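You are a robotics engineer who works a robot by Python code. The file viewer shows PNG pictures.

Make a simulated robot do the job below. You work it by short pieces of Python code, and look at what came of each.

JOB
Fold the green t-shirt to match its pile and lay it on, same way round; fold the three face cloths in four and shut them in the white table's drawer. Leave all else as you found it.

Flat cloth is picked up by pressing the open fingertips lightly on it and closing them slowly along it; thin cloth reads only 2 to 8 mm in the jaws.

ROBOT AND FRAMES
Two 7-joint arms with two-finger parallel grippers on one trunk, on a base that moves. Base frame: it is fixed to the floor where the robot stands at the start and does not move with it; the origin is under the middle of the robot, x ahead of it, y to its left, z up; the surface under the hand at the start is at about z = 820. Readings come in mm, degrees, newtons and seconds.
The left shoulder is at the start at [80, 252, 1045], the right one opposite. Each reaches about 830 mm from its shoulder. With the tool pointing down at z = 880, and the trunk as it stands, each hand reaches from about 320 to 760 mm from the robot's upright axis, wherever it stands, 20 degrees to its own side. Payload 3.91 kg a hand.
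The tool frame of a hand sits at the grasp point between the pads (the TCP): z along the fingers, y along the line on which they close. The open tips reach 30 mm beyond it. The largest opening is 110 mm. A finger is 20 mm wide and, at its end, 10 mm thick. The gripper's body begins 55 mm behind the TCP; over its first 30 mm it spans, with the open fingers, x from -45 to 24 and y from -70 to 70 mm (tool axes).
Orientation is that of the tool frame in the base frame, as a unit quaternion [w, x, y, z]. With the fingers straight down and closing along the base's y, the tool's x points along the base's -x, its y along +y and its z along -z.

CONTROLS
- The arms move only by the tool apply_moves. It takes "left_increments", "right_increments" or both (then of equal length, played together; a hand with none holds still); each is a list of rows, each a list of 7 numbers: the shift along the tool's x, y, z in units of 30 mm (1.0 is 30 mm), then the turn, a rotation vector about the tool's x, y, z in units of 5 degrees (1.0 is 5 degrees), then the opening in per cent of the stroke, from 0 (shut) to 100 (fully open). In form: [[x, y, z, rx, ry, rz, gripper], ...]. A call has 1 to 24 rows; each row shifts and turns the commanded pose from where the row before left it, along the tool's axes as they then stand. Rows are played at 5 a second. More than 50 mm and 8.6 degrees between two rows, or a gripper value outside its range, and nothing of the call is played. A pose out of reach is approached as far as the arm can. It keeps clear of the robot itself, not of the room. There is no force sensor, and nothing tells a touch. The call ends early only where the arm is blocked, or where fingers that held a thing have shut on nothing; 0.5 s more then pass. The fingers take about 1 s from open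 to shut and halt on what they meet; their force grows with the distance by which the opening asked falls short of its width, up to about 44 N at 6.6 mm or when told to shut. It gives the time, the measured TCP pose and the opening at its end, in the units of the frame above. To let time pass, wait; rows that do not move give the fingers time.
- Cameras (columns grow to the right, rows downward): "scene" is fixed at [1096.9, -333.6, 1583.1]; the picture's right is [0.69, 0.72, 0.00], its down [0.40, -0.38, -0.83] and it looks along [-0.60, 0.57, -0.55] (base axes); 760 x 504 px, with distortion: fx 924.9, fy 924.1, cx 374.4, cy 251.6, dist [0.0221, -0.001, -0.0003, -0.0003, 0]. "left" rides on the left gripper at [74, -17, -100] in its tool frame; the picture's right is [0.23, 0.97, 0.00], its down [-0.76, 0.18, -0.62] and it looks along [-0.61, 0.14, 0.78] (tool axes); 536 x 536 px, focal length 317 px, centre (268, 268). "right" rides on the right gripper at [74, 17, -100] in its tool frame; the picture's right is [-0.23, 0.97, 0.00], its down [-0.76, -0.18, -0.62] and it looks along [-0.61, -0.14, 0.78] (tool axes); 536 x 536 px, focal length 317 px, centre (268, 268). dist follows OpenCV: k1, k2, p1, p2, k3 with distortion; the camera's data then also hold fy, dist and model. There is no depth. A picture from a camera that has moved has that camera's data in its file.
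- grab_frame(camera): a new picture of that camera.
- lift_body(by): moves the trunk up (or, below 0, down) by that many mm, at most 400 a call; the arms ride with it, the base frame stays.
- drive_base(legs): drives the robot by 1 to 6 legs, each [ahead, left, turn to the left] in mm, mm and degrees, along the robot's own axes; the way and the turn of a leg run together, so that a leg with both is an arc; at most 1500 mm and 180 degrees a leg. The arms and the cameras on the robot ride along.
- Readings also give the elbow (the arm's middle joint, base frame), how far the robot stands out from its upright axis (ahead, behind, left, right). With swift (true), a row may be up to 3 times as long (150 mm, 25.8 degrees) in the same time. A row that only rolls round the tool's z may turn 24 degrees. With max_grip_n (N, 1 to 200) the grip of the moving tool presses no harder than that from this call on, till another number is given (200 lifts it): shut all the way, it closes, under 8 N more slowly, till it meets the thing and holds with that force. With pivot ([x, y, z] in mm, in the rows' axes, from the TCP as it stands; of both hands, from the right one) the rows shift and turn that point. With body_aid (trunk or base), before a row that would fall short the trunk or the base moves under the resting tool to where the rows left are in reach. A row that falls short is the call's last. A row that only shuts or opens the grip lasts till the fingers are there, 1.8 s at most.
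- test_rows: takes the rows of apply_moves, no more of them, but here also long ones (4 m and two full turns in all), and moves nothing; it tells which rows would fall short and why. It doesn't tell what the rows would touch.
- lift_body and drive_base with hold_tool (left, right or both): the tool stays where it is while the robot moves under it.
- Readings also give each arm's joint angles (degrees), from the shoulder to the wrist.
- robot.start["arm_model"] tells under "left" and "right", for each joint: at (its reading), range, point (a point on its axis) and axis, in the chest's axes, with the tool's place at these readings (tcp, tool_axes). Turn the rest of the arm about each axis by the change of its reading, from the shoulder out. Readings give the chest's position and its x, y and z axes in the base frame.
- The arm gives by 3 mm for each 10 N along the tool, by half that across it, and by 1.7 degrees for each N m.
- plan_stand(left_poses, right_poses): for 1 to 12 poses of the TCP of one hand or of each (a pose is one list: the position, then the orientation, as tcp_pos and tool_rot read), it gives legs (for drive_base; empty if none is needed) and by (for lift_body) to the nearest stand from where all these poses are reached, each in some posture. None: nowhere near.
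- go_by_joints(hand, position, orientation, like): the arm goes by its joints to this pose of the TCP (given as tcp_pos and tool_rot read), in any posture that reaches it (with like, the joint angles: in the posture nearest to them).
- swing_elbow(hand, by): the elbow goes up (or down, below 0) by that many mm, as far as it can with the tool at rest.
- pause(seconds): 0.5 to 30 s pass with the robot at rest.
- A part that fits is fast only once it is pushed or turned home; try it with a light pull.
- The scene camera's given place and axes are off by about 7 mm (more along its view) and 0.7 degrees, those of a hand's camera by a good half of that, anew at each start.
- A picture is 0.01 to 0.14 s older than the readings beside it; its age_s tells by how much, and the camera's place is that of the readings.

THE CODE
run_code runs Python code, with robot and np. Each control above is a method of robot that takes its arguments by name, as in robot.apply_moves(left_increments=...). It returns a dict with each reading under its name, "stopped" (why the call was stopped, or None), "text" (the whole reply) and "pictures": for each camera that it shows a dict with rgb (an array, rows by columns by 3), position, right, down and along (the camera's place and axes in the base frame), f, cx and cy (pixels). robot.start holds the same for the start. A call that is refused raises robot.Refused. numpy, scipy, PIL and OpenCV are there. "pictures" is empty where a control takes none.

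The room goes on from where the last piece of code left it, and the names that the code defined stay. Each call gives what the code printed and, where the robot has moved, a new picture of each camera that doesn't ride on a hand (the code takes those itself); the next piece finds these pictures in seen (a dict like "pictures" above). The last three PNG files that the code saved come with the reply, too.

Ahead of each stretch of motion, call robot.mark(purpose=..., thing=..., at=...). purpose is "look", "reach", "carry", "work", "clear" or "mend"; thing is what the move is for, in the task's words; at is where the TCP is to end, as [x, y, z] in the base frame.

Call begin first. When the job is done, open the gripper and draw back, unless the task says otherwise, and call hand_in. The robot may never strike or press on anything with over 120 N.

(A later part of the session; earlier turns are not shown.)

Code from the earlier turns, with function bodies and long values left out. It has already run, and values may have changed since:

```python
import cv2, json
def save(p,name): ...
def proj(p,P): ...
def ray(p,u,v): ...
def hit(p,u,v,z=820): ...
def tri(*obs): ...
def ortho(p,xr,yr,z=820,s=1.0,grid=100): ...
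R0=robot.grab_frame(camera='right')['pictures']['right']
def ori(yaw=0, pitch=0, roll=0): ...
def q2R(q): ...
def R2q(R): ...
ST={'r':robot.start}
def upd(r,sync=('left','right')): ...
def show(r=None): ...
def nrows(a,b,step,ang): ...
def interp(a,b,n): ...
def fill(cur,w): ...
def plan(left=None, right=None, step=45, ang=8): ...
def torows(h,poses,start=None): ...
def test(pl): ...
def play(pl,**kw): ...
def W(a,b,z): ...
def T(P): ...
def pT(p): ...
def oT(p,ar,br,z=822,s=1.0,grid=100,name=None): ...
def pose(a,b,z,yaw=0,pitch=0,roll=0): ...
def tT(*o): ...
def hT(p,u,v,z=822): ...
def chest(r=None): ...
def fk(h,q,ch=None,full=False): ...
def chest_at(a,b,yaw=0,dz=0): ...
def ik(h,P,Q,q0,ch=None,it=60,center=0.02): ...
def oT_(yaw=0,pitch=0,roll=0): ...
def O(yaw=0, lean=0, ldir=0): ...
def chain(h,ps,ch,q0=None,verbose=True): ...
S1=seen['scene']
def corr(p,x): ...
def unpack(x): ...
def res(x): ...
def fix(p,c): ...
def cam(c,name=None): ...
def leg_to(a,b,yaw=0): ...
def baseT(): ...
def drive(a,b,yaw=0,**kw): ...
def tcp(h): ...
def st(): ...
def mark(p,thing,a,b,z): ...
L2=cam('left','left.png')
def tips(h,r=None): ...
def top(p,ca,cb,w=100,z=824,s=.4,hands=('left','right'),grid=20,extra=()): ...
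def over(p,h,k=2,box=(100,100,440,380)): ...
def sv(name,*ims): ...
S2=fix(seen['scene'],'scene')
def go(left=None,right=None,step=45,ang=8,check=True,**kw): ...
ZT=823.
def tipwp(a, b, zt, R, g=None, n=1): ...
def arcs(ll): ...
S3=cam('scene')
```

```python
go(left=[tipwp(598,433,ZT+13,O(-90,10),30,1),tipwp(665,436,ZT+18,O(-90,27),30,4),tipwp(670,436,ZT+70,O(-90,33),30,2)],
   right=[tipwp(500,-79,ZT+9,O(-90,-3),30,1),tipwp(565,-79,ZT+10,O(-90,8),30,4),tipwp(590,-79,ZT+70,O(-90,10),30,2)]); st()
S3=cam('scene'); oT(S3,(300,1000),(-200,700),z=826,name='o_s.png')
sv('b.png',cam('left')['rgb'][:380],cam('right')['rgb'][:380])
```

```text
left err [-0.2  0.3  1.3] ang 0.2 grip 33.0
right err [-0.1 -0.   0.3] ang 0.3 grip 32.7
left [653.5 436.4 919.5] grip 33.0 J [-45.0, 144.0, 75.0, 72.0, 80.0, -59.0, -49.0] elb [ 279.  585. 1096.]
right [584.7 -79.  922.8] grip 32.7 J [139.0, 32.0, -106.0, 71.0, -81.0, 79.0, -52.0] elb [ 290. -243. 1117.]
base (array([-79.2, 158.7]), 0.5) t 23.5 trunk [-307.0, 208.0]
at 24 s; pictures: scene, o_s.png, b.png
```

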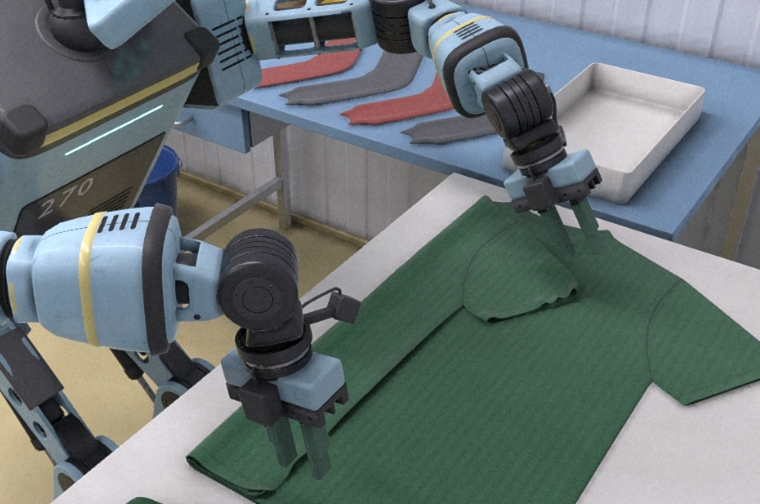

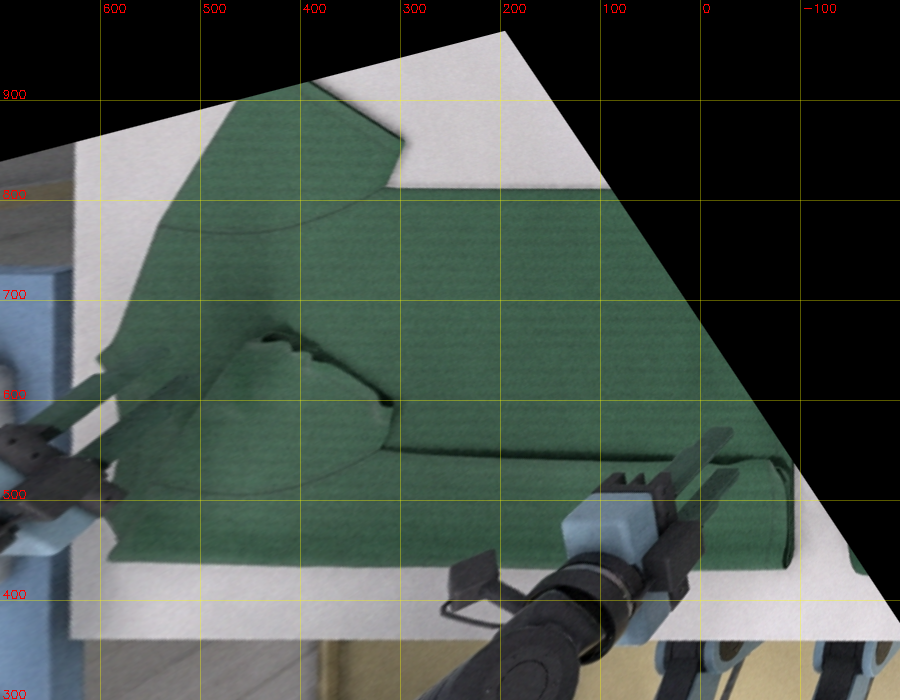

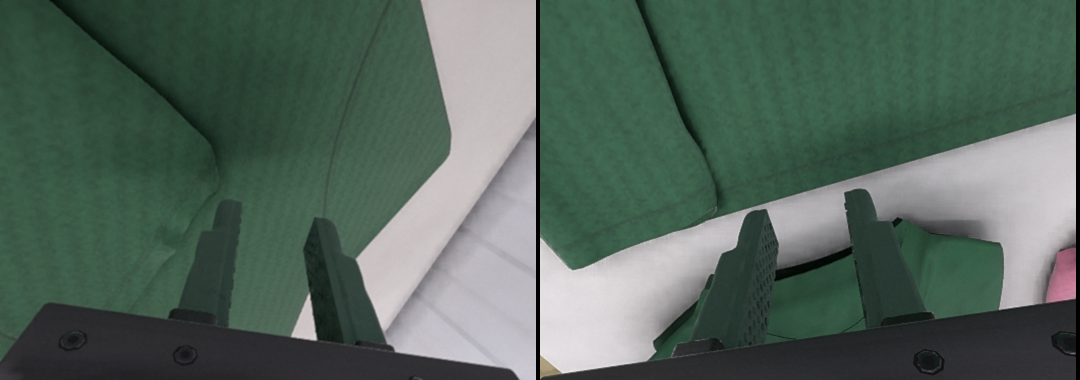

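```python
q0=np.array(ST['r']['left_joint angles'])
Pg=W(610,432,960); Qg=O(-90)
q1,e,a=ik('left',Pg,Qg,[140,35,-106,60,100,-85,-50]); print(q1.round(),e,a)
for f in np.linspace(0,1,9):
    P,Q,pts,_=fk('left',q0+(q1-q0)*f,full=True); print(T(P).round(),T(Q[:,2]).round(2),T(pts[3]).round())
ch=chest_at(205,150)
chain('left',[(W(893,430,853),O(-90)),(W(703,430,1010),O(-90,10)),(W(530,430,868),O(-90,0)),(W(470,430,868),O(-90,-15))],ch,q1)
chain('right',[(W(790,-80,853),O(-90)),(W(703,-80,920),O(-90,10)),(W(630,-80,868),O(-90,20))],ch)
Lc=cam('left');Rc=cam('right')
sv('a.png',top(Lc,880,400,w=150,s=.5,grid=50),top(Rc,780,-80,w=150,s=.5,grid=50))
```

```text
[133.  21. -90.  41.  94. -99. -71.] 4.582862941503293e-13 2.3508434276165098e-14
[654. 436. 919.] [ 0.55  0.   -0.84] [ 280.  584. 1096.]
[ 601.  698. 1026.] [ 0.52  0.36 -0.77] [ 195.  657. 1158.]
[ 459.  892. 1045.] [ 0.36  0.47 -0.8 ] [  99.  711. 1153.]
[336. 972. 948.] [ 0.23  0.33 -0.92] [  36.  740. 1091.]
[312. 936. 807.] [ 0.19  0.02 -0.98] [  35.  741. 1004.]
[385. 816. 717.] [ 0.13 -0.28 -0.95] [ 96. 713. 940.]
[490. 664. 724.] [ 0.01 -0.41 -0.91] [192. 660. 934.]
[572. 528. 815.] [-0.07 -0.3  -0.95] [277. 588. 994.]
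[610. 432. 960.] [ 0. -0. -1.] [ 314.  505. 1099.]
left [893. 430. 853.] [123.  27. -90.  50.  90. -90. -67.] 0.0 0.0 elb [ 599.  523. 1043.]
left [ 703.  430. 1010.] [ 138.   56.  -82.  111.   97. -101.  -35.] 0.0 0.0 elb [ 488.  661. 1104.]
left [530. 430. 868.] [122.  70. -85. 136.  96. -94. -24.] 37.4 4.5 elb [ 428.  704. 1043.]
left [470. 430. 868.] [ 118.   71.  -84.  136.  109. -100.  -23.] 46.6 5.3 elb [ 426.  704. 1035.]
right [790. -80. 853.] [ 130.   39. -100.   88.  -85.   84.  -42.] 0.0 0.0 elb [ 564. -289. 1071.]
right [703. -80. 920.] [135.  52. -92. 117. -90.  88. -25.] 0.0 0.0 elb [ 514. -345. 1088.]
right [630. -80. 868.] [ 126.   60.  -92.  140. -109.   85.   -9.] 0.0 0.0 elb [ 480. -377. 1052.]
at 24 s; pictures: a.png
```

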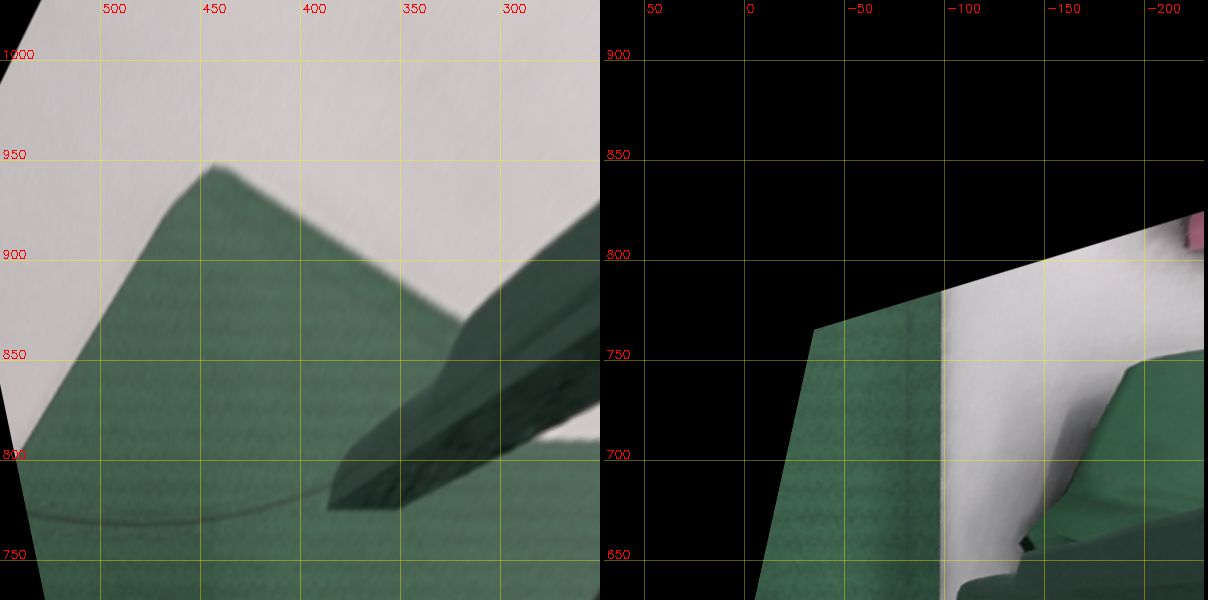

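```python
for a0,b0 in[(210,150),(235,150),(210,100),(225,110),(235,100)]:
    ch=chest_at(a0,b0); print(a0,b0)
    chain('left',[(W(893,432,853),O(-90)),(W(850,432,930),O(-90,5))],ch)
    chain('right',[(W(790,-80,853),O(-90))],ch)
```

```text
210 150
left [893. 432. 853.] [-50. 147.  77.  62.  99. -82. -62.] 16.9 2.0 elb [ 586.  557. 1071.]
left [850. 432. 930.] [-38. 143.  71.  74. 104. -83. -56.] 0.0 0.0 elb [ 562.  580. 1127.]
right [790. -80. 853.] [ 130.   39. -100.   89.  -85.   84.  -41.] 0.0 0.0 elb [ 567. -292. 1072.]
235 150
left [893. 432. 853.] [-51. 147.  79.  63.  98. -85. -60.] 0.0 0.0 elb [ 612.  557. 1066.]
left [850. 432. 930.] [-36. 139.  70.  82. 103. -82. -52.] 0.0 0.0 elb [ 573.  598. 1131.]
right [790. -80. 853.] [ 130.   42. -100.   96.  -85.   84.  -37.] 0.0 0.0 elb [ 582. -306. 1072.]
210 100
left [893. 432. 853.] [-59. 146.  94.  54.  87. -91. -70.] 10.2 1.3 elb [ 584.  513. 1036.]
left [850. 432. 930.] [-40. 138.  75.  72. 100. -86. -61.] 0.0 0.0 elb [ 550.  553. 1112.]
right [790. -80. 853.] [ 130.   33. -100.   88.  -84.   84.  -36.] 0.0 0.0 elb [ 586. -310. 1074.]
225 110
left [893. 432. 853.] [-47. 147.  69.  58. 105. -81. -68.] 0.0 0.0 elb [ 599.  519. 1083.]
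left [850. 432. 930.] [-34. 137.  65.  78. 105. -81. -59.] 0.0 0.0 elb [ 556.  565. 1135.]
right [790. -80. 853.] [ 130.   36. -100.   92.  -85.   84.  -34.] 0.0 0.0 elb [ 593. -315. 1074.]
235 100
left [893. 432. 853.] [-46. 144.  68.  61. 105. -80. -67.] 0.0 0.0 elb [ 601.  522. 1086.]
left [850. 432. 930.] [-33. 135.  64.  80. 105. -81. -59.] 0.0 0.0 elb [ 556.  566. 1137.]
right [790. -80. 853.] [ 130.   36. -100.   95.  -85.   83.  -32.] 0.0 0.0 elb [ 603. -324. 1075.]
at 24 s; pictures: none, as the robot has not moved
```

```python
mark('reach','green t-shirt',890,434,868)
drive(238,135); st()
go(left=[(W(890,434,900),O(-90,3),36),(W(890,434,868),O(-90),36)],right=[(W(788,-83,900),O(-90),33),(W(788,-83,868),O(-90),33)]); st()
Lc=cam('left');Rc=cam('right')
sv('a.png',top(Lc,890,434),top(Rc,788,-83))
```

```text
drive stopped None base (array([239.2, 137.2]), 0.2)
left [973.8 409.1 918.9] grip 33.0 J [-45.0, 144.0, 75.0, 72.0, 80.0, -59.0, -49.0] elb [ 601.  558. 1096.]
right [ 903.  -105.7  922.8] grip 32.7 J [139.0, 32.0, -106.0, 72.0, -81.0, 79.0, -52.0] elb [ 607. -269. 1117.]
base (array([239.2, 137.2]), 0.2) t 26.2 trunk [-306.0, 208.0]
left err [-0.4  0.3 -0.2] ang 0.2 grip 38.4
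right err [-0.4 -0.4  0.5] ang 0.2 grip 35.7
left [889.6 434.4 867.8] grip 38.4 J [-47.0, 145.0, 74.0, 64.0, 102.0, -84.0, -62.0] elb [ 605.  553. 1084.]
right [787.5 -83.3 868.5] grip 35.7 J [138.0, 40.0, -109.0, 97.0, -79.0, 80.0, -36.0] elb [ 585. -310. 1105.]
base (array([239.3, 137.2]), 0.2) t 27.8 trunk [-306.0, 208.0]
at 28 s; pictures: scene, a.png
```

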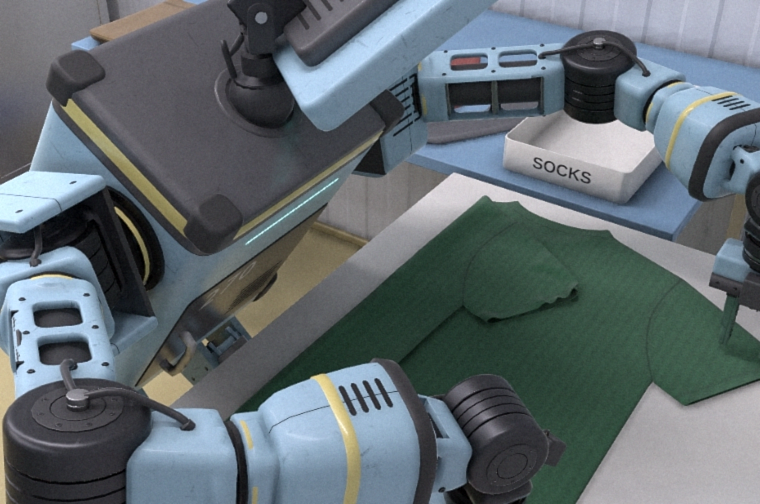

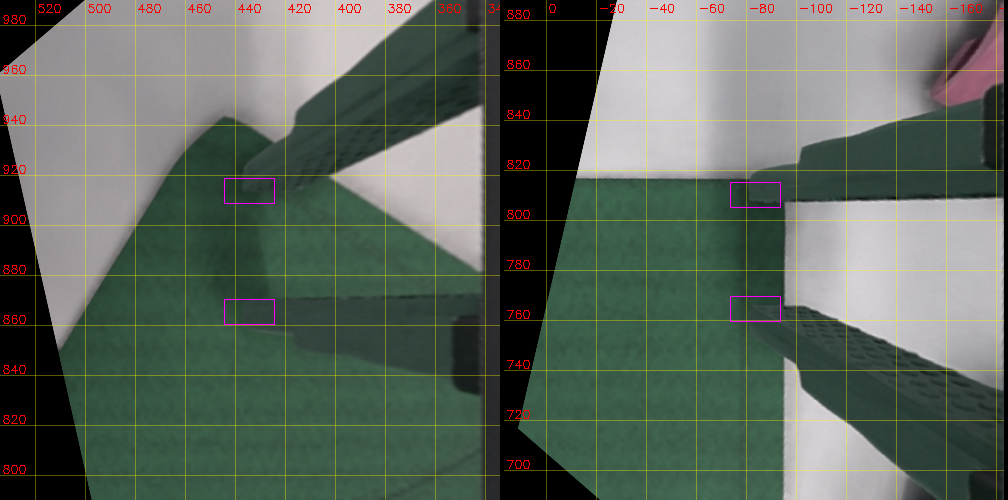

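```python
go(left=[(W(892,436,851),None,None,3)],right=[(W(791,-81,850.5),None,None,3)])
print(tcp('left'),tcp('right'))
```

```text
left err [-0.4 -0.3  1.7] ang 0.3 grip 38.4
right err [ 0.3 -0.4  1.5] ang 0.2 grip 35.7
[891.5 435.8 852.7] [791.2 -81.4 852. ]
at 29 s; pictures: scene
```

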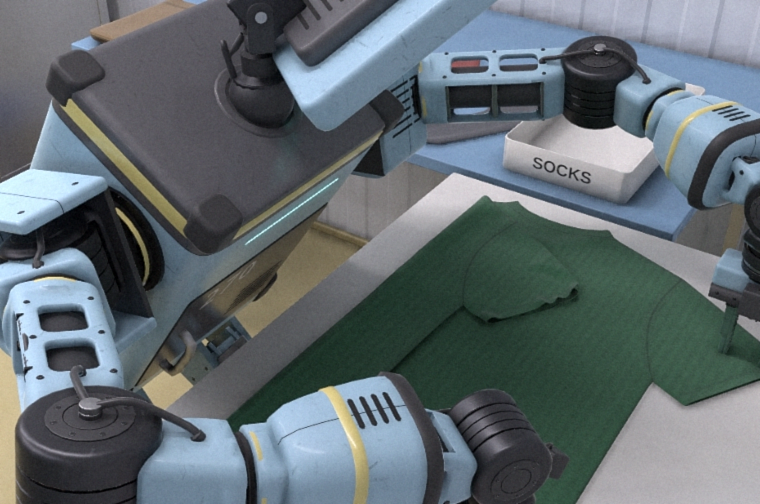

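```python
mark('work','green t-shirt',563,436,868)
go(left=[(W(875,436,851),None,0,7),(None,None,0,2),tipwp(855,436,ZT+55,O(-90),0,3),tipwp(805,436,ZT+115,O(-90),0,2)],
   right=[(W(775,-81,850.5),None,0,7),(None,None,0,2),tipwp(768,-82,ZT+22,O(-90),0,3),tipwp(755,-83,ZT+38,O(-90),0,2)]); st()
sv('b.png',cam('left')['rgb'][:380],cam('right')['rgb'][:380])
```

```text
left err [-0.   0.4 -0.6] ang 0.2 grip 2.7
right err [ 0.3  0.4 -0.2] ang 0.1 grip 5.4
left [805.1 436.4 967.4] grip 2.7 J [-34.0, 133.0, 76.0, 88.0, 105.0, -93.0, -50.0] elb [ 551.  610. 1133.]
right [755.3 -82.7 890.8] grip 5.4 J [141.0, 44.0, -107.0, 105.0, -79.0, 82.0, -32.0] elb [ 570. -327. 1115.]
base (array([239.4, 137.2]), 0.2) t 32.1 trunk [-306.0, 208.0]
at 33 s; pictures: scene, b.png
```

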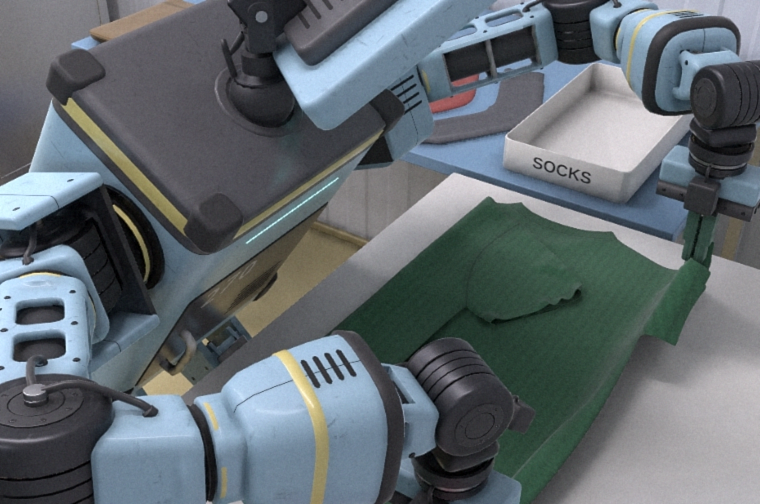

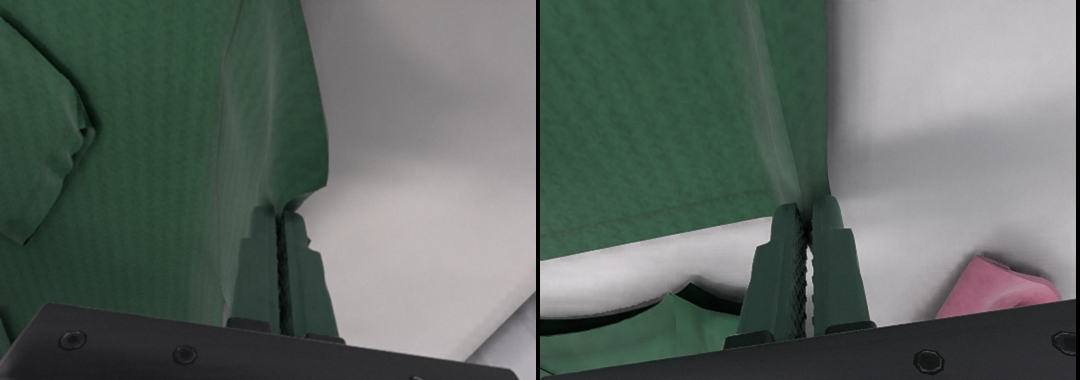

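```python
r=robot.drive_base(legs=[[-80,0,0]]); upd(r); st()
go(left=[tipwp(680,436,ZT+115,O(-90,3),0),tipwp(630,436,ZT+90,O(-90,6),0,2),tipwp(590,436,ZT+50,O(-90,9),0,2),tipwp(572,436,ZT+24,O(-90,10),0,2)],
   right=[tipwp(673,-83,ZT+36,O(-90,6),0),tipwp(668,-83,ZT+30,O(-90,12),0),tipwp(664,-83,ZT+22,O(-90,18),0),tipwp(661,-83,ZT+17,O(-90,22),0)]); st()
S3=cam('scene'); oT(S3,(300,1000),(-200,700),z=826,name='o_s.png')
Lc=cam('left');Rc=cam('right')
sv('a.png',top(Lc,640,400,w=150,s=.5,grid=50,z=828),top(Rc,660,-50,w=150,s=.5,grid=50,z=828))
```

```text
left [725.9 435.4 967.1] grip 2.7 J [-34.0, 133.0, 76.0, 88.0, 105.0, -93.0, -50.0] elb [ 471.  609. 1133.]
right [674.8 -84.  890.7] grip 5.4 J [141.0, 44.0, -107.0, 105.0, -79.0, 83.0, -32.0] elb [ 488. -328. 1115.]
base (array([161., 135.]), 0.1) t 34.3 trunk [-306.0, 208.0]
left err [-0.9 -0.4 -0.1] ang 0.3 grip 2.7
right err [-0.3  0.3 -0. ] ang 0.2 grip 5.4
left [565.8 435.8 876.4] grip 2.7 J [-34.0, 108.0, 69.0, 135.0, 86.0, -81.0, -27.0] elb [ 364.  694. 1085.]
right [649.5 -82.7 867.8] grip 5.4 J [140.0, 52.0, -110.0, 126.0, -107.0, 73.0, -12.0] elb [ 459. -362. 1102.]
base (array([160.8, 135. ]), 0.1) t 37.1 trunk [-306.0, 208.0]
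at 39 s; pictures: scene, o_s.png, a.png
```

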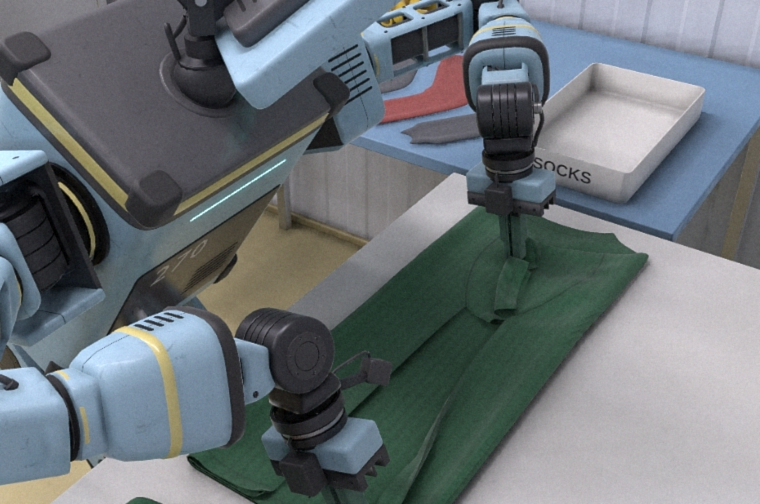

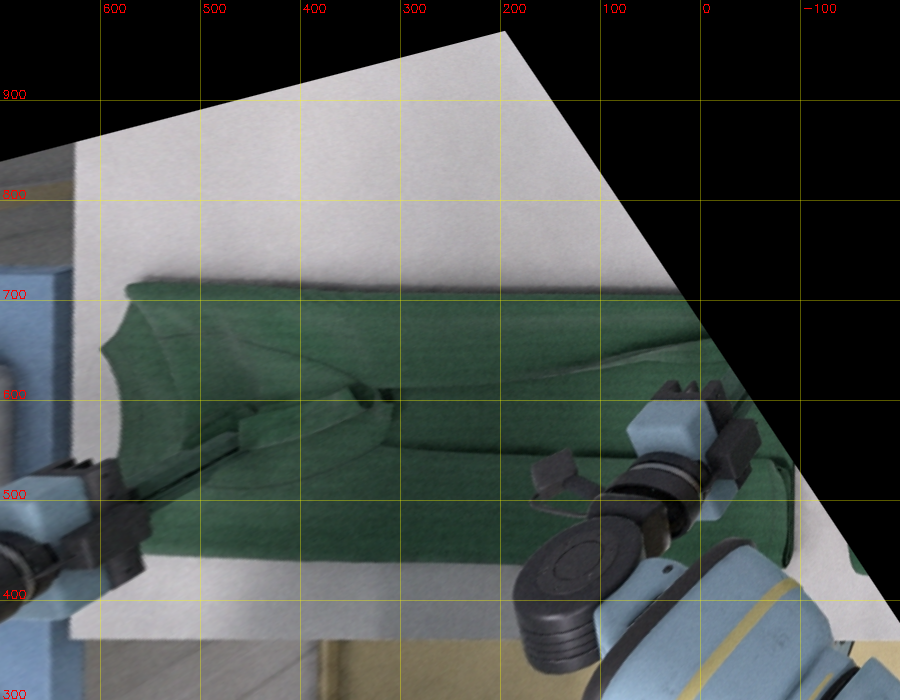

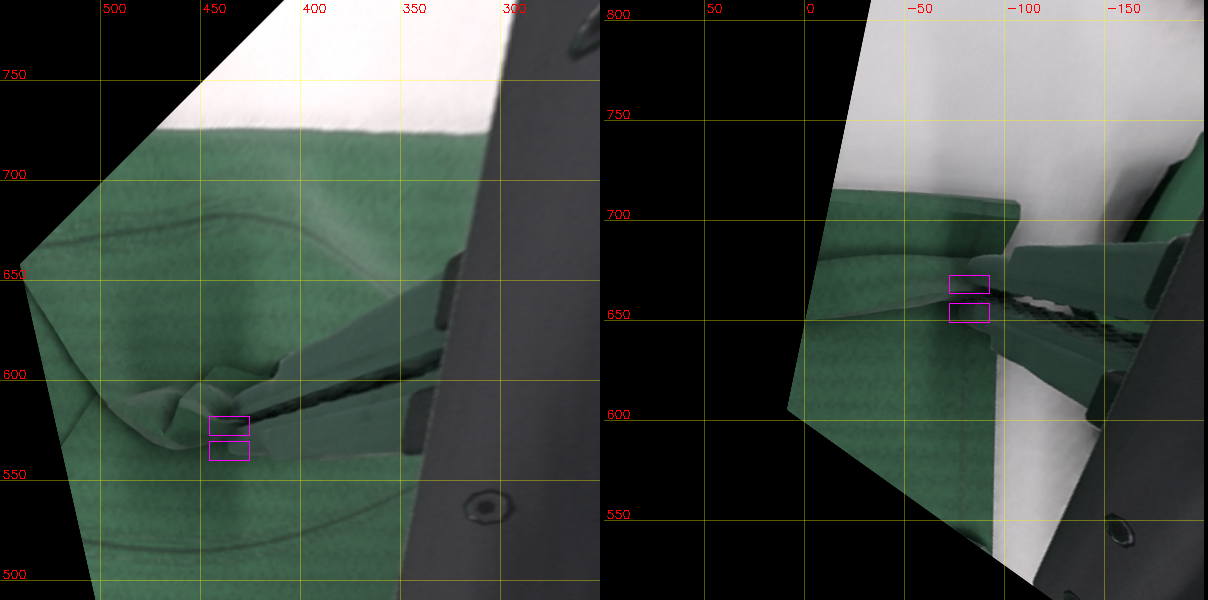

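```python
go(left=[tipwp(563,436,ZT+20,O(-90,6),0,2)],right=[tipwp(660,-83,ZT+15,O(-90,16),0,2)])
mark('clear','green t-shirt',490,436,930)
go(left=[tipwp(560,436,ZT+18,O(-90,0),30,4),tipwp(555,436,ZT+14,O(-90,-4),30,1),tipwp(485,438,ZT+18,O(-90,-16),30,4),tipwp(480,438,ZT+80,O(-90,-16),30,2)],
   right=[tipwp(658,-83,ZT+14,O(-90,8),30,4),tipwp(654,-83,ZT+9,O(-90,2),30,1),tipwp(588,-83,ZT+10,O(-90,-8),30,4),tipwp(580,-83,ZT+80,O(-90,-8),30,2)]); st()
S3=cam('scene'); oT(S3,(300,1000),(-200,700),z=828,name='o_s.png')
sv('b.png',cam('left')['rgb'][:380],cam('right')['rgb'][:380])
```

```text
left err [-0.1 -0.4  0.4] ang 0.2 grip 2.7
right err [ 0.2  0.  -0.2] ang 0.3 grip 5.4
left err [-0.4 -0.2 -0.1] ang 0.1 grip 32.7
right err [-0.2 -0.5  0.2] ang 0.2 grip 33.6
left [487.8 437.9 931.7] grip 32.7 J [-30.0, 109.0, 74.0, 132.0, 117.0, -99.0, -28.0] elb [ 363.  692. 1100.]
right [583.8 -83.4 932.9] grip 33.6 J [146.0, 50.0, -104.0, 118.0, -68.0, 90.0, -24.0] elb [ 459. -354. 1130.]
base (array([160.8, 135. ]), 0.1) t 47.4 trunk [-306.0, 208.0]
at 47 s; pictures: scene, o_s.png, b.png
```

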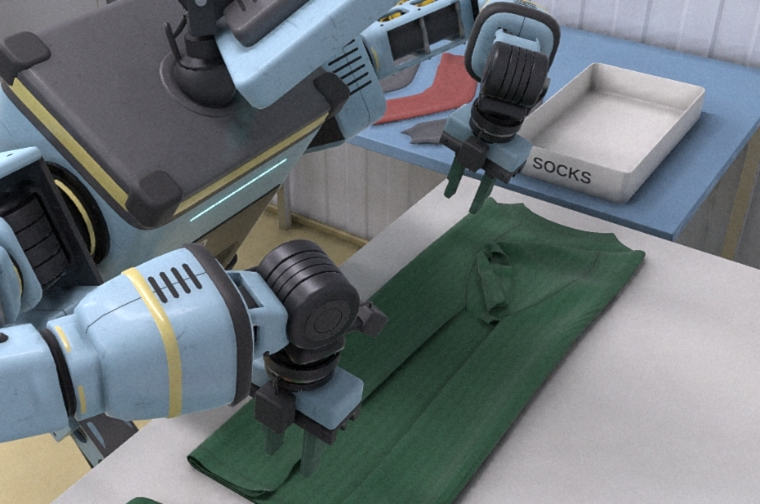

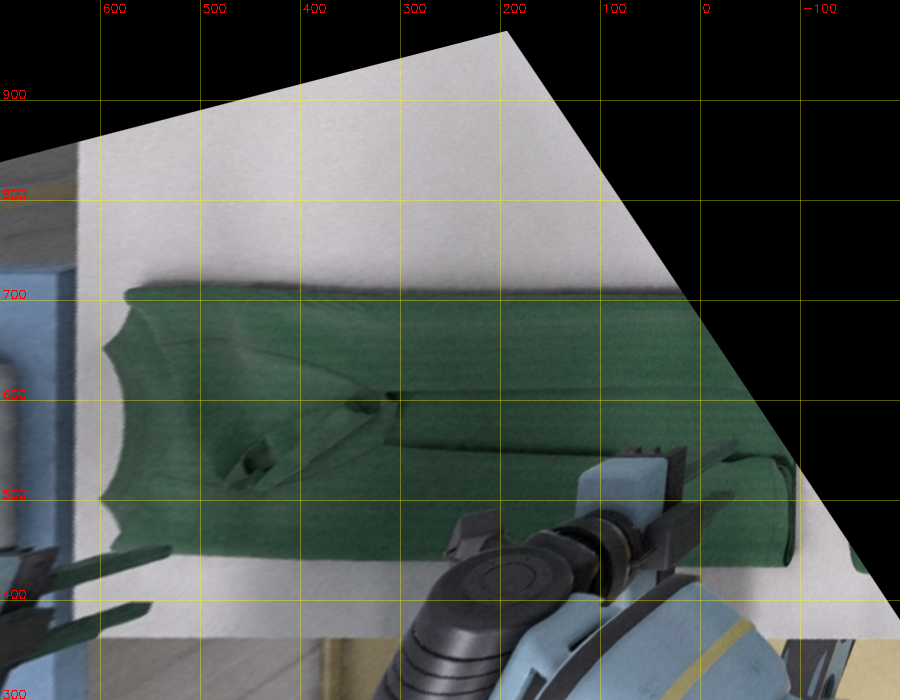

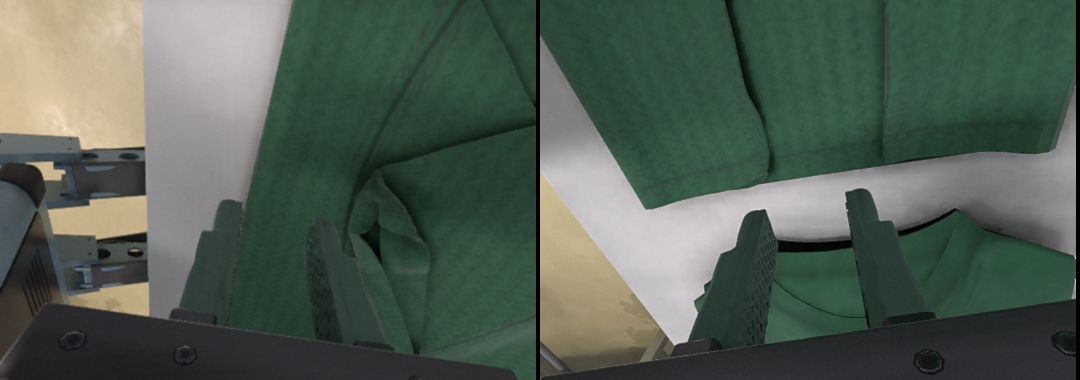

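```python
def zoom(p,box,k=4,gain=1.5):
    return np.clip(cv2.resize(p['rgb'][box[1]:box[3],box[0]:box[2]],None,fx=k,fy=k,interpolation=cv2.INTER_CUBIC)*gain,0,255).astype(np.uint8)
Lc=cam('left');Rc=cam('right')
sv('a.png',zoom(S3,(440,180,660,340),4,1.8),zoom(Lc,(320,120,500,330),3,1.6))
im=top(S3,570,470,w=170,s=.4,grid=50,z=827,hands=()); sv('b.png',np.clip(im*1.6,0,255).astype(np.uint8))
sv('c.png',top(Rc,570,-60,w=170,s=.4,grid=50,z=827,hands=()))
```

```text
at 47 s; pictures: a.png, b.png, c.png
```

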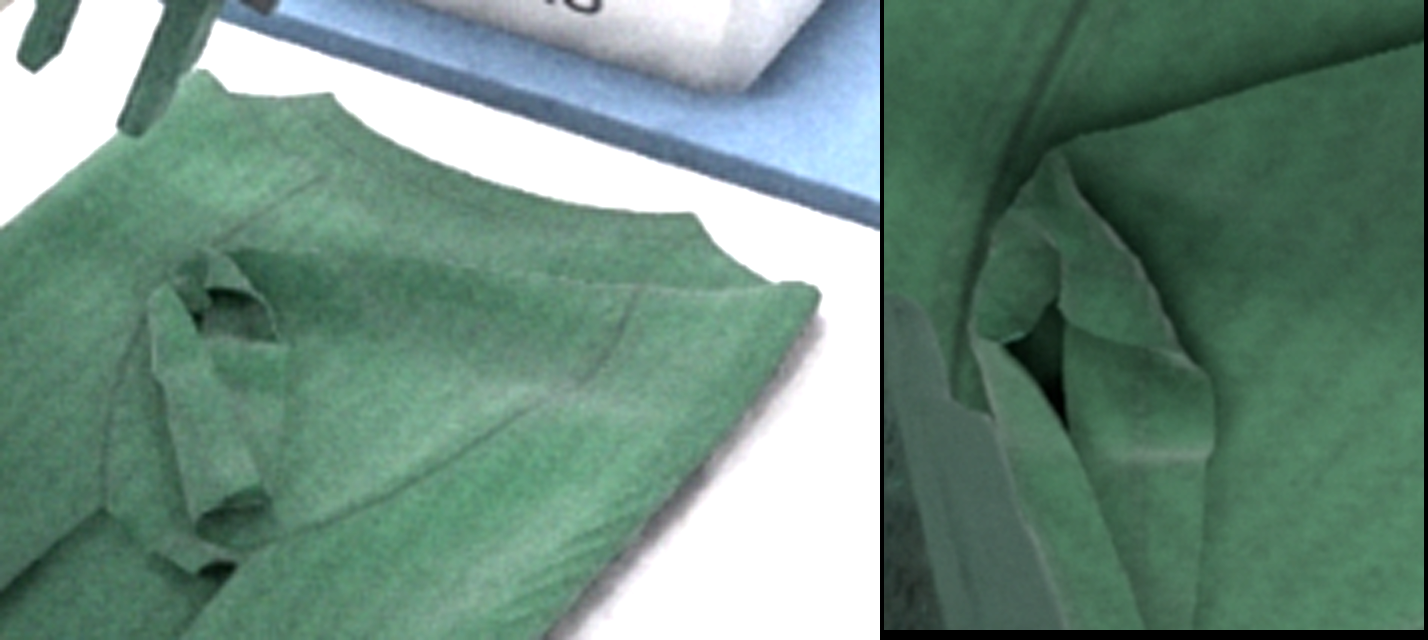

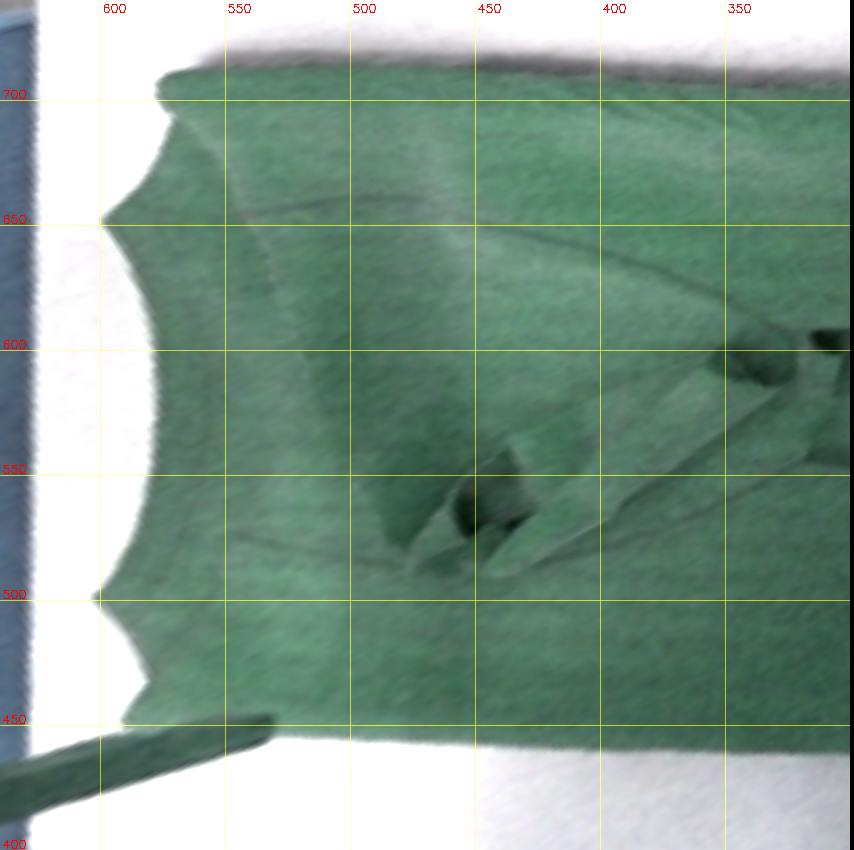

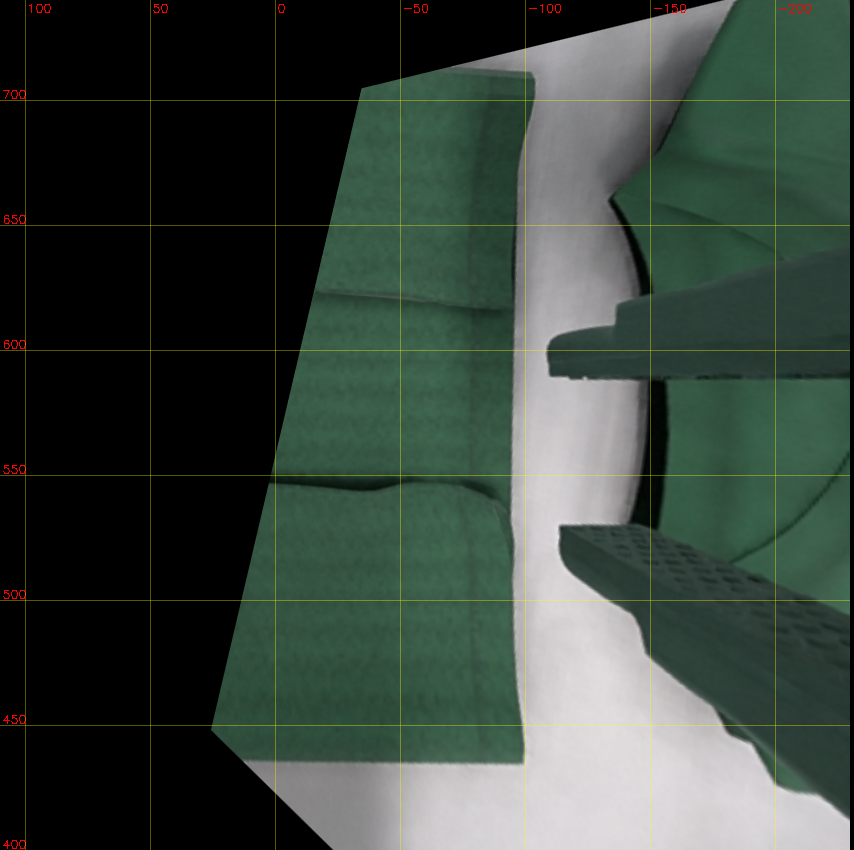

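```python
def hitb(p,u,v,b):
    q=pT(p); d=ray(q,u,v); return (q['position']+d*(b-q['position'][1])/d[1]).round()
S1f=fix(S1,'scene')
print('knee',tT((S2,185,400),(L2,62,245)),tT((S2,85,478),(L2,30,125)))
print('knee by plane',hitb(S2,190,395,259),hitb(S2,85,475,59),'hip',hitb(S2,90,262,259),hitb(S2,8,320,59))
R0f=fix(R0,'right')
def hita(p,u,v,a):
    q=pT(p); d=ray(q,u,v); return (q['position']+d*(a-q['position'][0])/d[0]).round()
print('drawer corner',[hita(R0f,376/3,100+212/3,a) for a in(350,360,370,380)],'handle root',[hita(R0f,103/3,100+365/3,a) for a in(350,360,370,380)])
r=robot.plan_stand(right_poses=[pose(900,-500,850)]); print(r['text'],T(r['legs'][0][:2]+[0]) if r['legs'] else None)
q0=np.array(ST['r']['left_joint angles']); 
for tgt in[(500,440,1000),(520,400,1020),(520,300,1000),(500,520,980)]:
    q1,e,a=ik('left',W(*tgt),O(-45),[150,60,-106,125,110,-90,10]); print(tgt,q1.round(),round(e))
    print([T(fk('left',q0+(q1-q0)*f)[0]).round().tolist() for f in np.linspace(0,1,7)])
```

```text
knee (array([139. , 172.3, 563.4]), array([10., 10.])) (array([-156.6,  177. ,  168.2]), array([22.8, 22.8]))
knee by plane [ 64. 259. 459.] [  8.  59. 406.] hip [-138.  259.  665.] [-92.  59. 690.]
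drawer corner [array([ 350., -196.,  788.]), array([ 360., -235.,  722.]), array([ 370., -274.,  656.]), array([ 380., -313.,  590.])] handle root [array([ 350., -337.,  787.]), array([ 360., -405.,  720.]), array([ 370., -473.,  653.]), array([ 380., -541.,  587.])]
legs: [[75.0, -375.0, 0.0], [0.0, 0.0, 15.0]]
by: 0.0 [  -9.94448503 -382.29714519    0.        ]
(500, 440, 1000) [ 138.   72.  -74.  134.  115. -107.   22.] 0
[[488.0, 438.0, 932.0], [481.0, 483.0, 951.0], [471.0, 505.0, 958.0], [471.0, 503.0, 958.0], [480.0, 482.0, 962.0], [492.0, 456.0, 976.0], [500.0, 440.0, 1000.0]]
(520, 400, 1020) [ 142.   63.  -77.  130.  117. -107.   27.] 0
[[488.0, 438.0, 932.0], [482.0, 486.0, 951.0], [476.0, 504.0, 956.0], [483.0, 492.0, 956.0], [499.0, 458.0, 966.0], [513.0, 421.0, 989.0], [520.0, 400.0, 1020.0]]
(520, 300, 1000) [142.  45. -80. 129. 115. -99.  43.] 0
[[488.0, 438.0, 932.0], [482.0, 486.0, 944.0], [481.0, 492.0, 939.0], [497.0, 455.0, 937.0], [515.0, 391.0, 953.0], [520.0, 329.0, 979.0], [520.0, 300.0, 1000.0]]
(500, 520, 980) [ 128.   86.  -69.  131.  108. -109.    4.] 0
[[488.0, 438.0, 932.0], [487.0, 483.0, 951.0], [479.0, 517.0, 963.0], [474.0, 534.0, 965.0], [477.0, 537.0, 964.0], [487.0, 529.0, 968.0], [500.0, 520.0, 980.0]]
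at 47 s; pictures: scene
```

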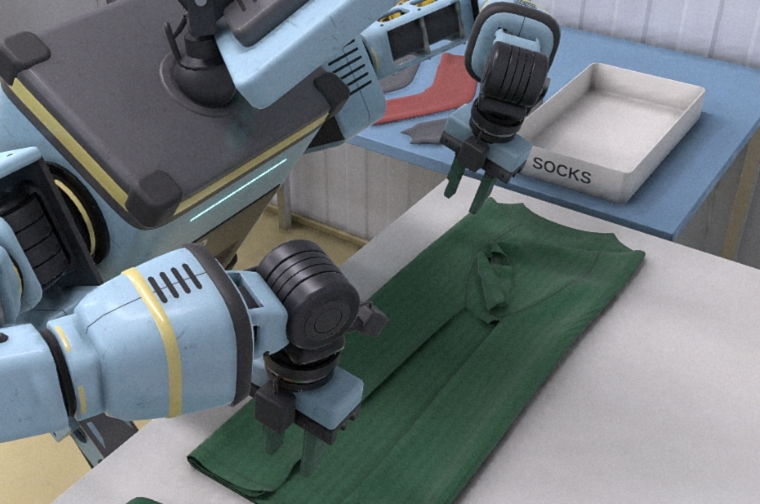

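```python
q1,e,a=ik('left',W(515,200,970),O(-25),[142,40,-85,129,115,-99,60]); print(q1.round(),round(e))
print([T(fk('left',q0+(q1-q0)*f)[0]).round().tolist() for f in np.linspace(0,1,9)])
for a0,b0,hd in[(105,-140,20),(105,-170,25)]:
    ch=chest_at(a0,b0,hd); print(a0,b0,hd)
    ql=chain('left',[(W(456,-72,853),O(0)),(W(458,20,1080),O(0))],ch,q1)
    qr=chain('right',[(W(688,-72,853),O(0)),(W(688,20,1080),O(0))],ch)
    ch=chest_at(a0+15,b0+440,hd)
    chain('left',[(W(463,460,1080),O(0)),(W(465,540,865),O(0,15,-90)),(W(465,610,865),O(0,5,90))],ch,ql)
    chain('right',[(W(693,460,1080),O(0)),(W(693,540,865),O(0,15,-90)),(W(693,610,865),O(0,5,90))],ch,qr)
```

```text
[139.  26. -83. 124. 109. -93.  74.] 0
[[488.0, 438.0, 932.0], [486.0, 483.0, 937.0], [485.0, 498.0, 929.0], [496.0, 477.0, 917.0], [518.0, 425.0, 916.0], [534.0, 353.0, 933.0], [533.0, 279.0, 957.0], [520.0, 223.0, 971.0], [515.0, 200.0, 970.0]]
105 -140 20
left [456. -72. 853.] [128.   4. -94. 112.  93. -84.  87.] 0.0 0.0 elb [ 412.  232. 1072.]
left [ 458.   20. 1080.] [ 148.   18.  -77.  105.  119. -103.   73.] 0.0 0.0 elb [ 346.  295. 1187.]
right [688. -72. 853.] [ 127.   28.  -96.   88.  -86.   86. -101.] 0.0 0.0 elb [ 602. -368. 1062.]
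right [ 688.   20. 1080.] [ 147.    5.  -91.   52.  -71.  105. -111.] 0.0 0.0 elb [ 556. -244. 1180.]
left [ 463.  460. 1080.] [ 148.   19.  -76.  107.  120. -103.   74.] 0.0 0.0 elb [ 358.  738. 1189.]
left [465. 540. 865.] [120.  42. -85. 124.  96. -80.  61.] 0.0 0.0 elb [ 292.  844. 1031.]
left [465. 610. 865.] [127.  43. -92. 124.  90. -93.  61.] 0.0 0.0 elb [ 289.  847. 1060.]
right [ 693.  460. 1080.] [ 148.    6.  -92.   55.  -70.  104. -109.] 0.0 0.0 elb [ 571.  190. 1183.]
right [693. 540. 865.] [ 124.  -21.  -91.   19.  -96.  103. -120.] 2.9 0.3 elb [ 514.  333. 1047.]
right [693. 610. 865.] [ 124.  -21.  -90.   20.  -87.   86. -119.] 5.4 0.7 elb [ 514.  333. 1050.]
105 -170 25
left [456. -72. 853.] [128.   4. -94. 110.  93. -85.  81.] 0.0 0.0 elb [ 379.  226. 1070.]
left [ 458.   20. 1080.] [ 148.   17.  -78.  102.  118. -103.   66.] 0.0 0.0 elb [ 312.  279. 1186.]
right [688. -72. 853.] [127.  31. -96.  90. -87.  86. -97.] 0.0 0.0 elb [ 620. -373. 1062.]
right [ 688.   20. 1080.] [ 147.    8.  -92.   53.  -72.  105. -108.] 0.0 0.0 elb [ 571. -251. 1179.]
left [ 463.  460. 1080.] [ 148.   18.  -77.  104.  119. -103.   67.] 0.0 0.0 elb [ 323.  723. 1188.]
left [465. 540. 865.] [120.  39. -86. 118.  98. -81.  53.] 0.0 0.0 elb [ 260.  819. 1032.]
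left [465. 610. 865.] [127.  40. -93. 118.  89. -92.  53.] 0.0 0.0 elb [ 256.  821. 1062.]
right [ 693.  460. 1080.] [ 148.    9.  -92.   56.  -70.  105. -106.] 0.0 0.0 elb [ 586.  184. 1183.]
right [693. 540. 865.] [ 125.  -20.  -97.   15.  -90.  102. -120.] 2.6 0.3 elb [ 514.  333. 1048.]
right [693. 610. 865.] [ 124.  -20.  -90.   16.  -87.   86. -119.] 5.0 0.6 elb [ 514.  333. 1049.]
at 47 s; pictures: none, as the robot has not moved
```

```python
mark('reach','green t-shirt',456,-72,870)
r=robot.go_by_joints(hand='left',position=[float(x) for x in W(515,200,970)],orientation=R2q(O(-25)),like=[float(x) for x in q1]); upd(r,['left']); print(r['stopped']); st()
```

```text
None
left [514.4 199.8 970.4] grip 32.7 J [138.0, 26.0, -82.0, 124.0, 109.0, -95.0, 75.0] elb [ 539.  505. 1126.]
right [583.7 -83.4 932.6] grip 33.6 J [148.0, 50.0, -106.0, 118.0, -67.0, 89.0, -24.0] elb [ 457. -352. 1136.]
base (array([160.7, 135.1]), 0.1) t 54.3 trunk [-306.0, 208.0]
at 54 s; pictures: scene
```

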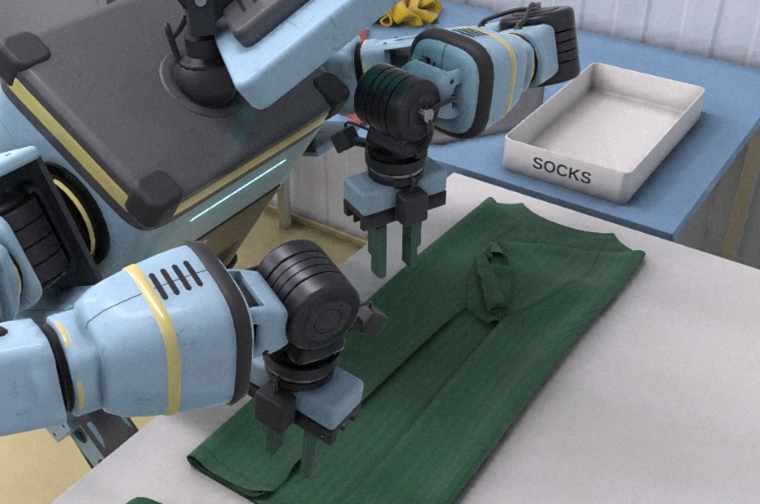

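```python
drive(110,-125,20); st()
go(left=[(W(457,-69,920),O(0),38),(W(457,-69,873),O(0),38)],right=[(W(688,-71,920),O(0),38),(W(688,-71,873),O(0),38)]); st()
Lc=cam('left');Rc=cam('right')
sv('a.png',top(Lc,457,-69,z=827),top(Rc,688,-71,z=827))
sv('b.png',Lc['rgb'][:380],Rc['rgb'][:380])
```

```text
drive stopped None base (array([ 110.3, -127.1]), 20.5)
left [422.1  59.7 969.9] grip 32.7 J [137.0, 26.0, -82.0, 124.0, 109.0, -95.0, 75.0] elb [ 340.  354. 1125.]
right [ 584.2 -182.   932.5] grip 33.6 J [148.0, 50.0, -106.0, 118.0, -67.0, 89.0, -24.0] elb [ 559. -478. 1136.]
base (array([ 110.3, -127.1]), 20.5) t 57.2 trunk [-306.0, 208.0]
left err [ 0.5 -0.7  0.5] ang 0.4 grip 41.7
right err [ 0.4 -0.6  0.3] ang 0.3 grip 42.6
left [457.3 -69.8 873.5] grip 41.7 J [131.0, 2.0, -92.0, 110.0, 96.0, -86.0, 87.0] elb [ 415.  235. 1085.]
right [688.2 -71.7 873.3] grip 42.6 J [134.0, 30.0, -102.0, 91.0, -81.0, 84.0, -101.0] elb [ 601. -366. 1093.]
base (array([ 110.3, -127.4]), 20.5) t 59.9 trunk [-306.0, 208.0]
at 60 s; pictures: scene, a.png, b.png
```

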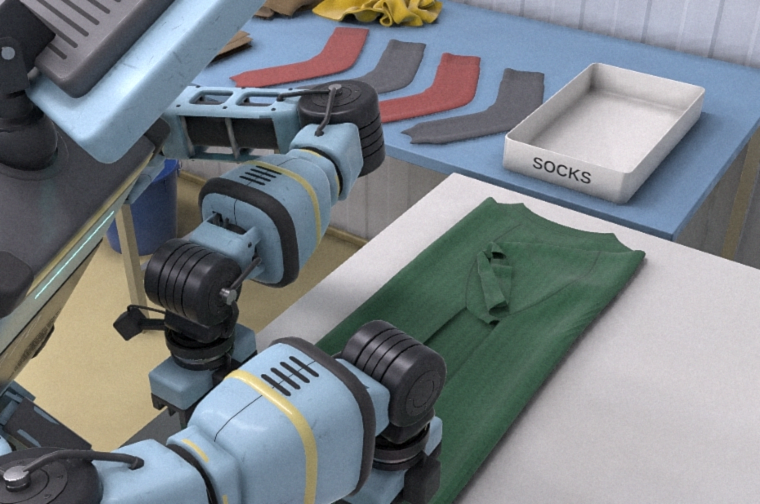

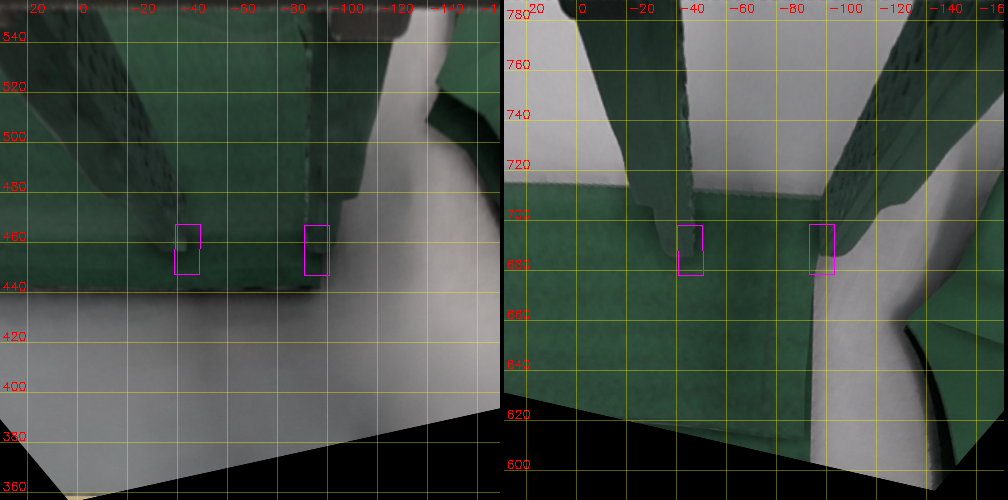

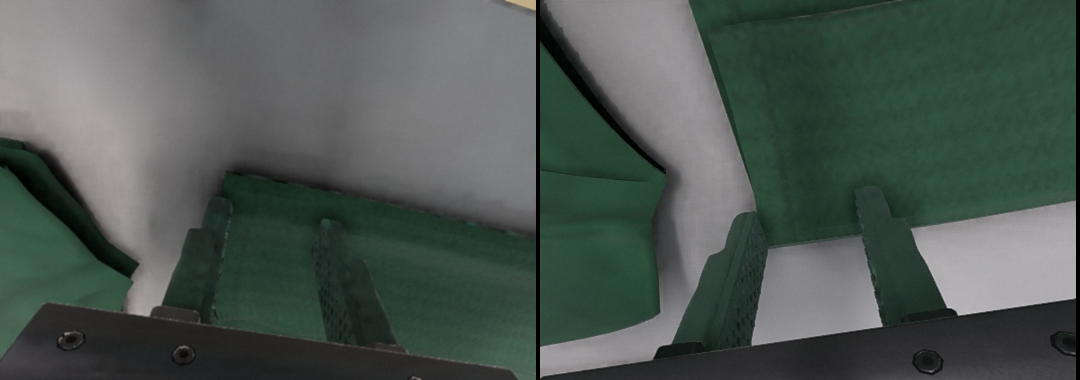

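```python
go(left=[(W(462,-64,853),None,None,3)],right=[(W(689,-66,852.5),None,None,3)])
print(tcp('left'),tcp('right'))
ez=[max(0,2-(tcp('left')[2]-853)),max(0,2-(tcp('right')[2]-852.5))]; zl,zr=853-ez[0],852.5-ez[1]
mark('work','green t-shirt',465,470,868)
go(left=[(W(462,-64,zl),None,None,1),(W(462,-52,zl),None,0,7),(None,None,0,2),(W(462,-48,900),None,0,3)],right=[(W(689,-66,zr),None,None,1),(W(689,-54,zr),None,0,7),(None,None,0,2),(W(689,-50,900),None,0,3)])
sv('b.png',cam('left')['rgb'][:380],cam('right')['rgb'][:380])
```

```text
left err [-0.3 -0.9  2.3] ang 0.3 grip 41.7
right err [-0.2  0.1  2.2] ang 0.2 grip 41.1
[461.5 -64.9 855.3] [688.8 -65.8 854.7]
left err [ 0.2 -0.7  0.9] ang 0.2 grip 8.1
right err [-0.3 -0.8  0.9] ang 0.1 grip 5.1
at 65 s; pictures: scene, b.png
```

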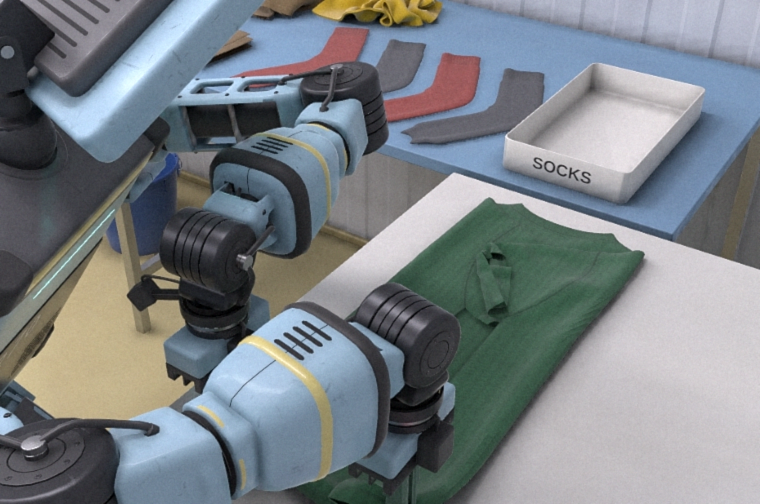

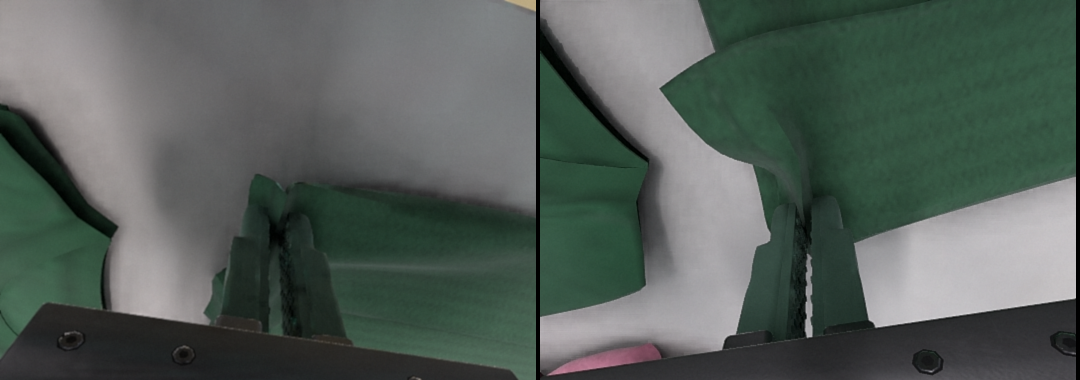

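```python
Lc=cam('left');Rc=cam('right');Sc=cam('scene')
sv('a.png',zoom(Rc,(90,0,400,300),3,1.8),zoom(Sc,(290,400,470,504),4,2.2))
```

```text
at 65 s; pictures: a.png
```

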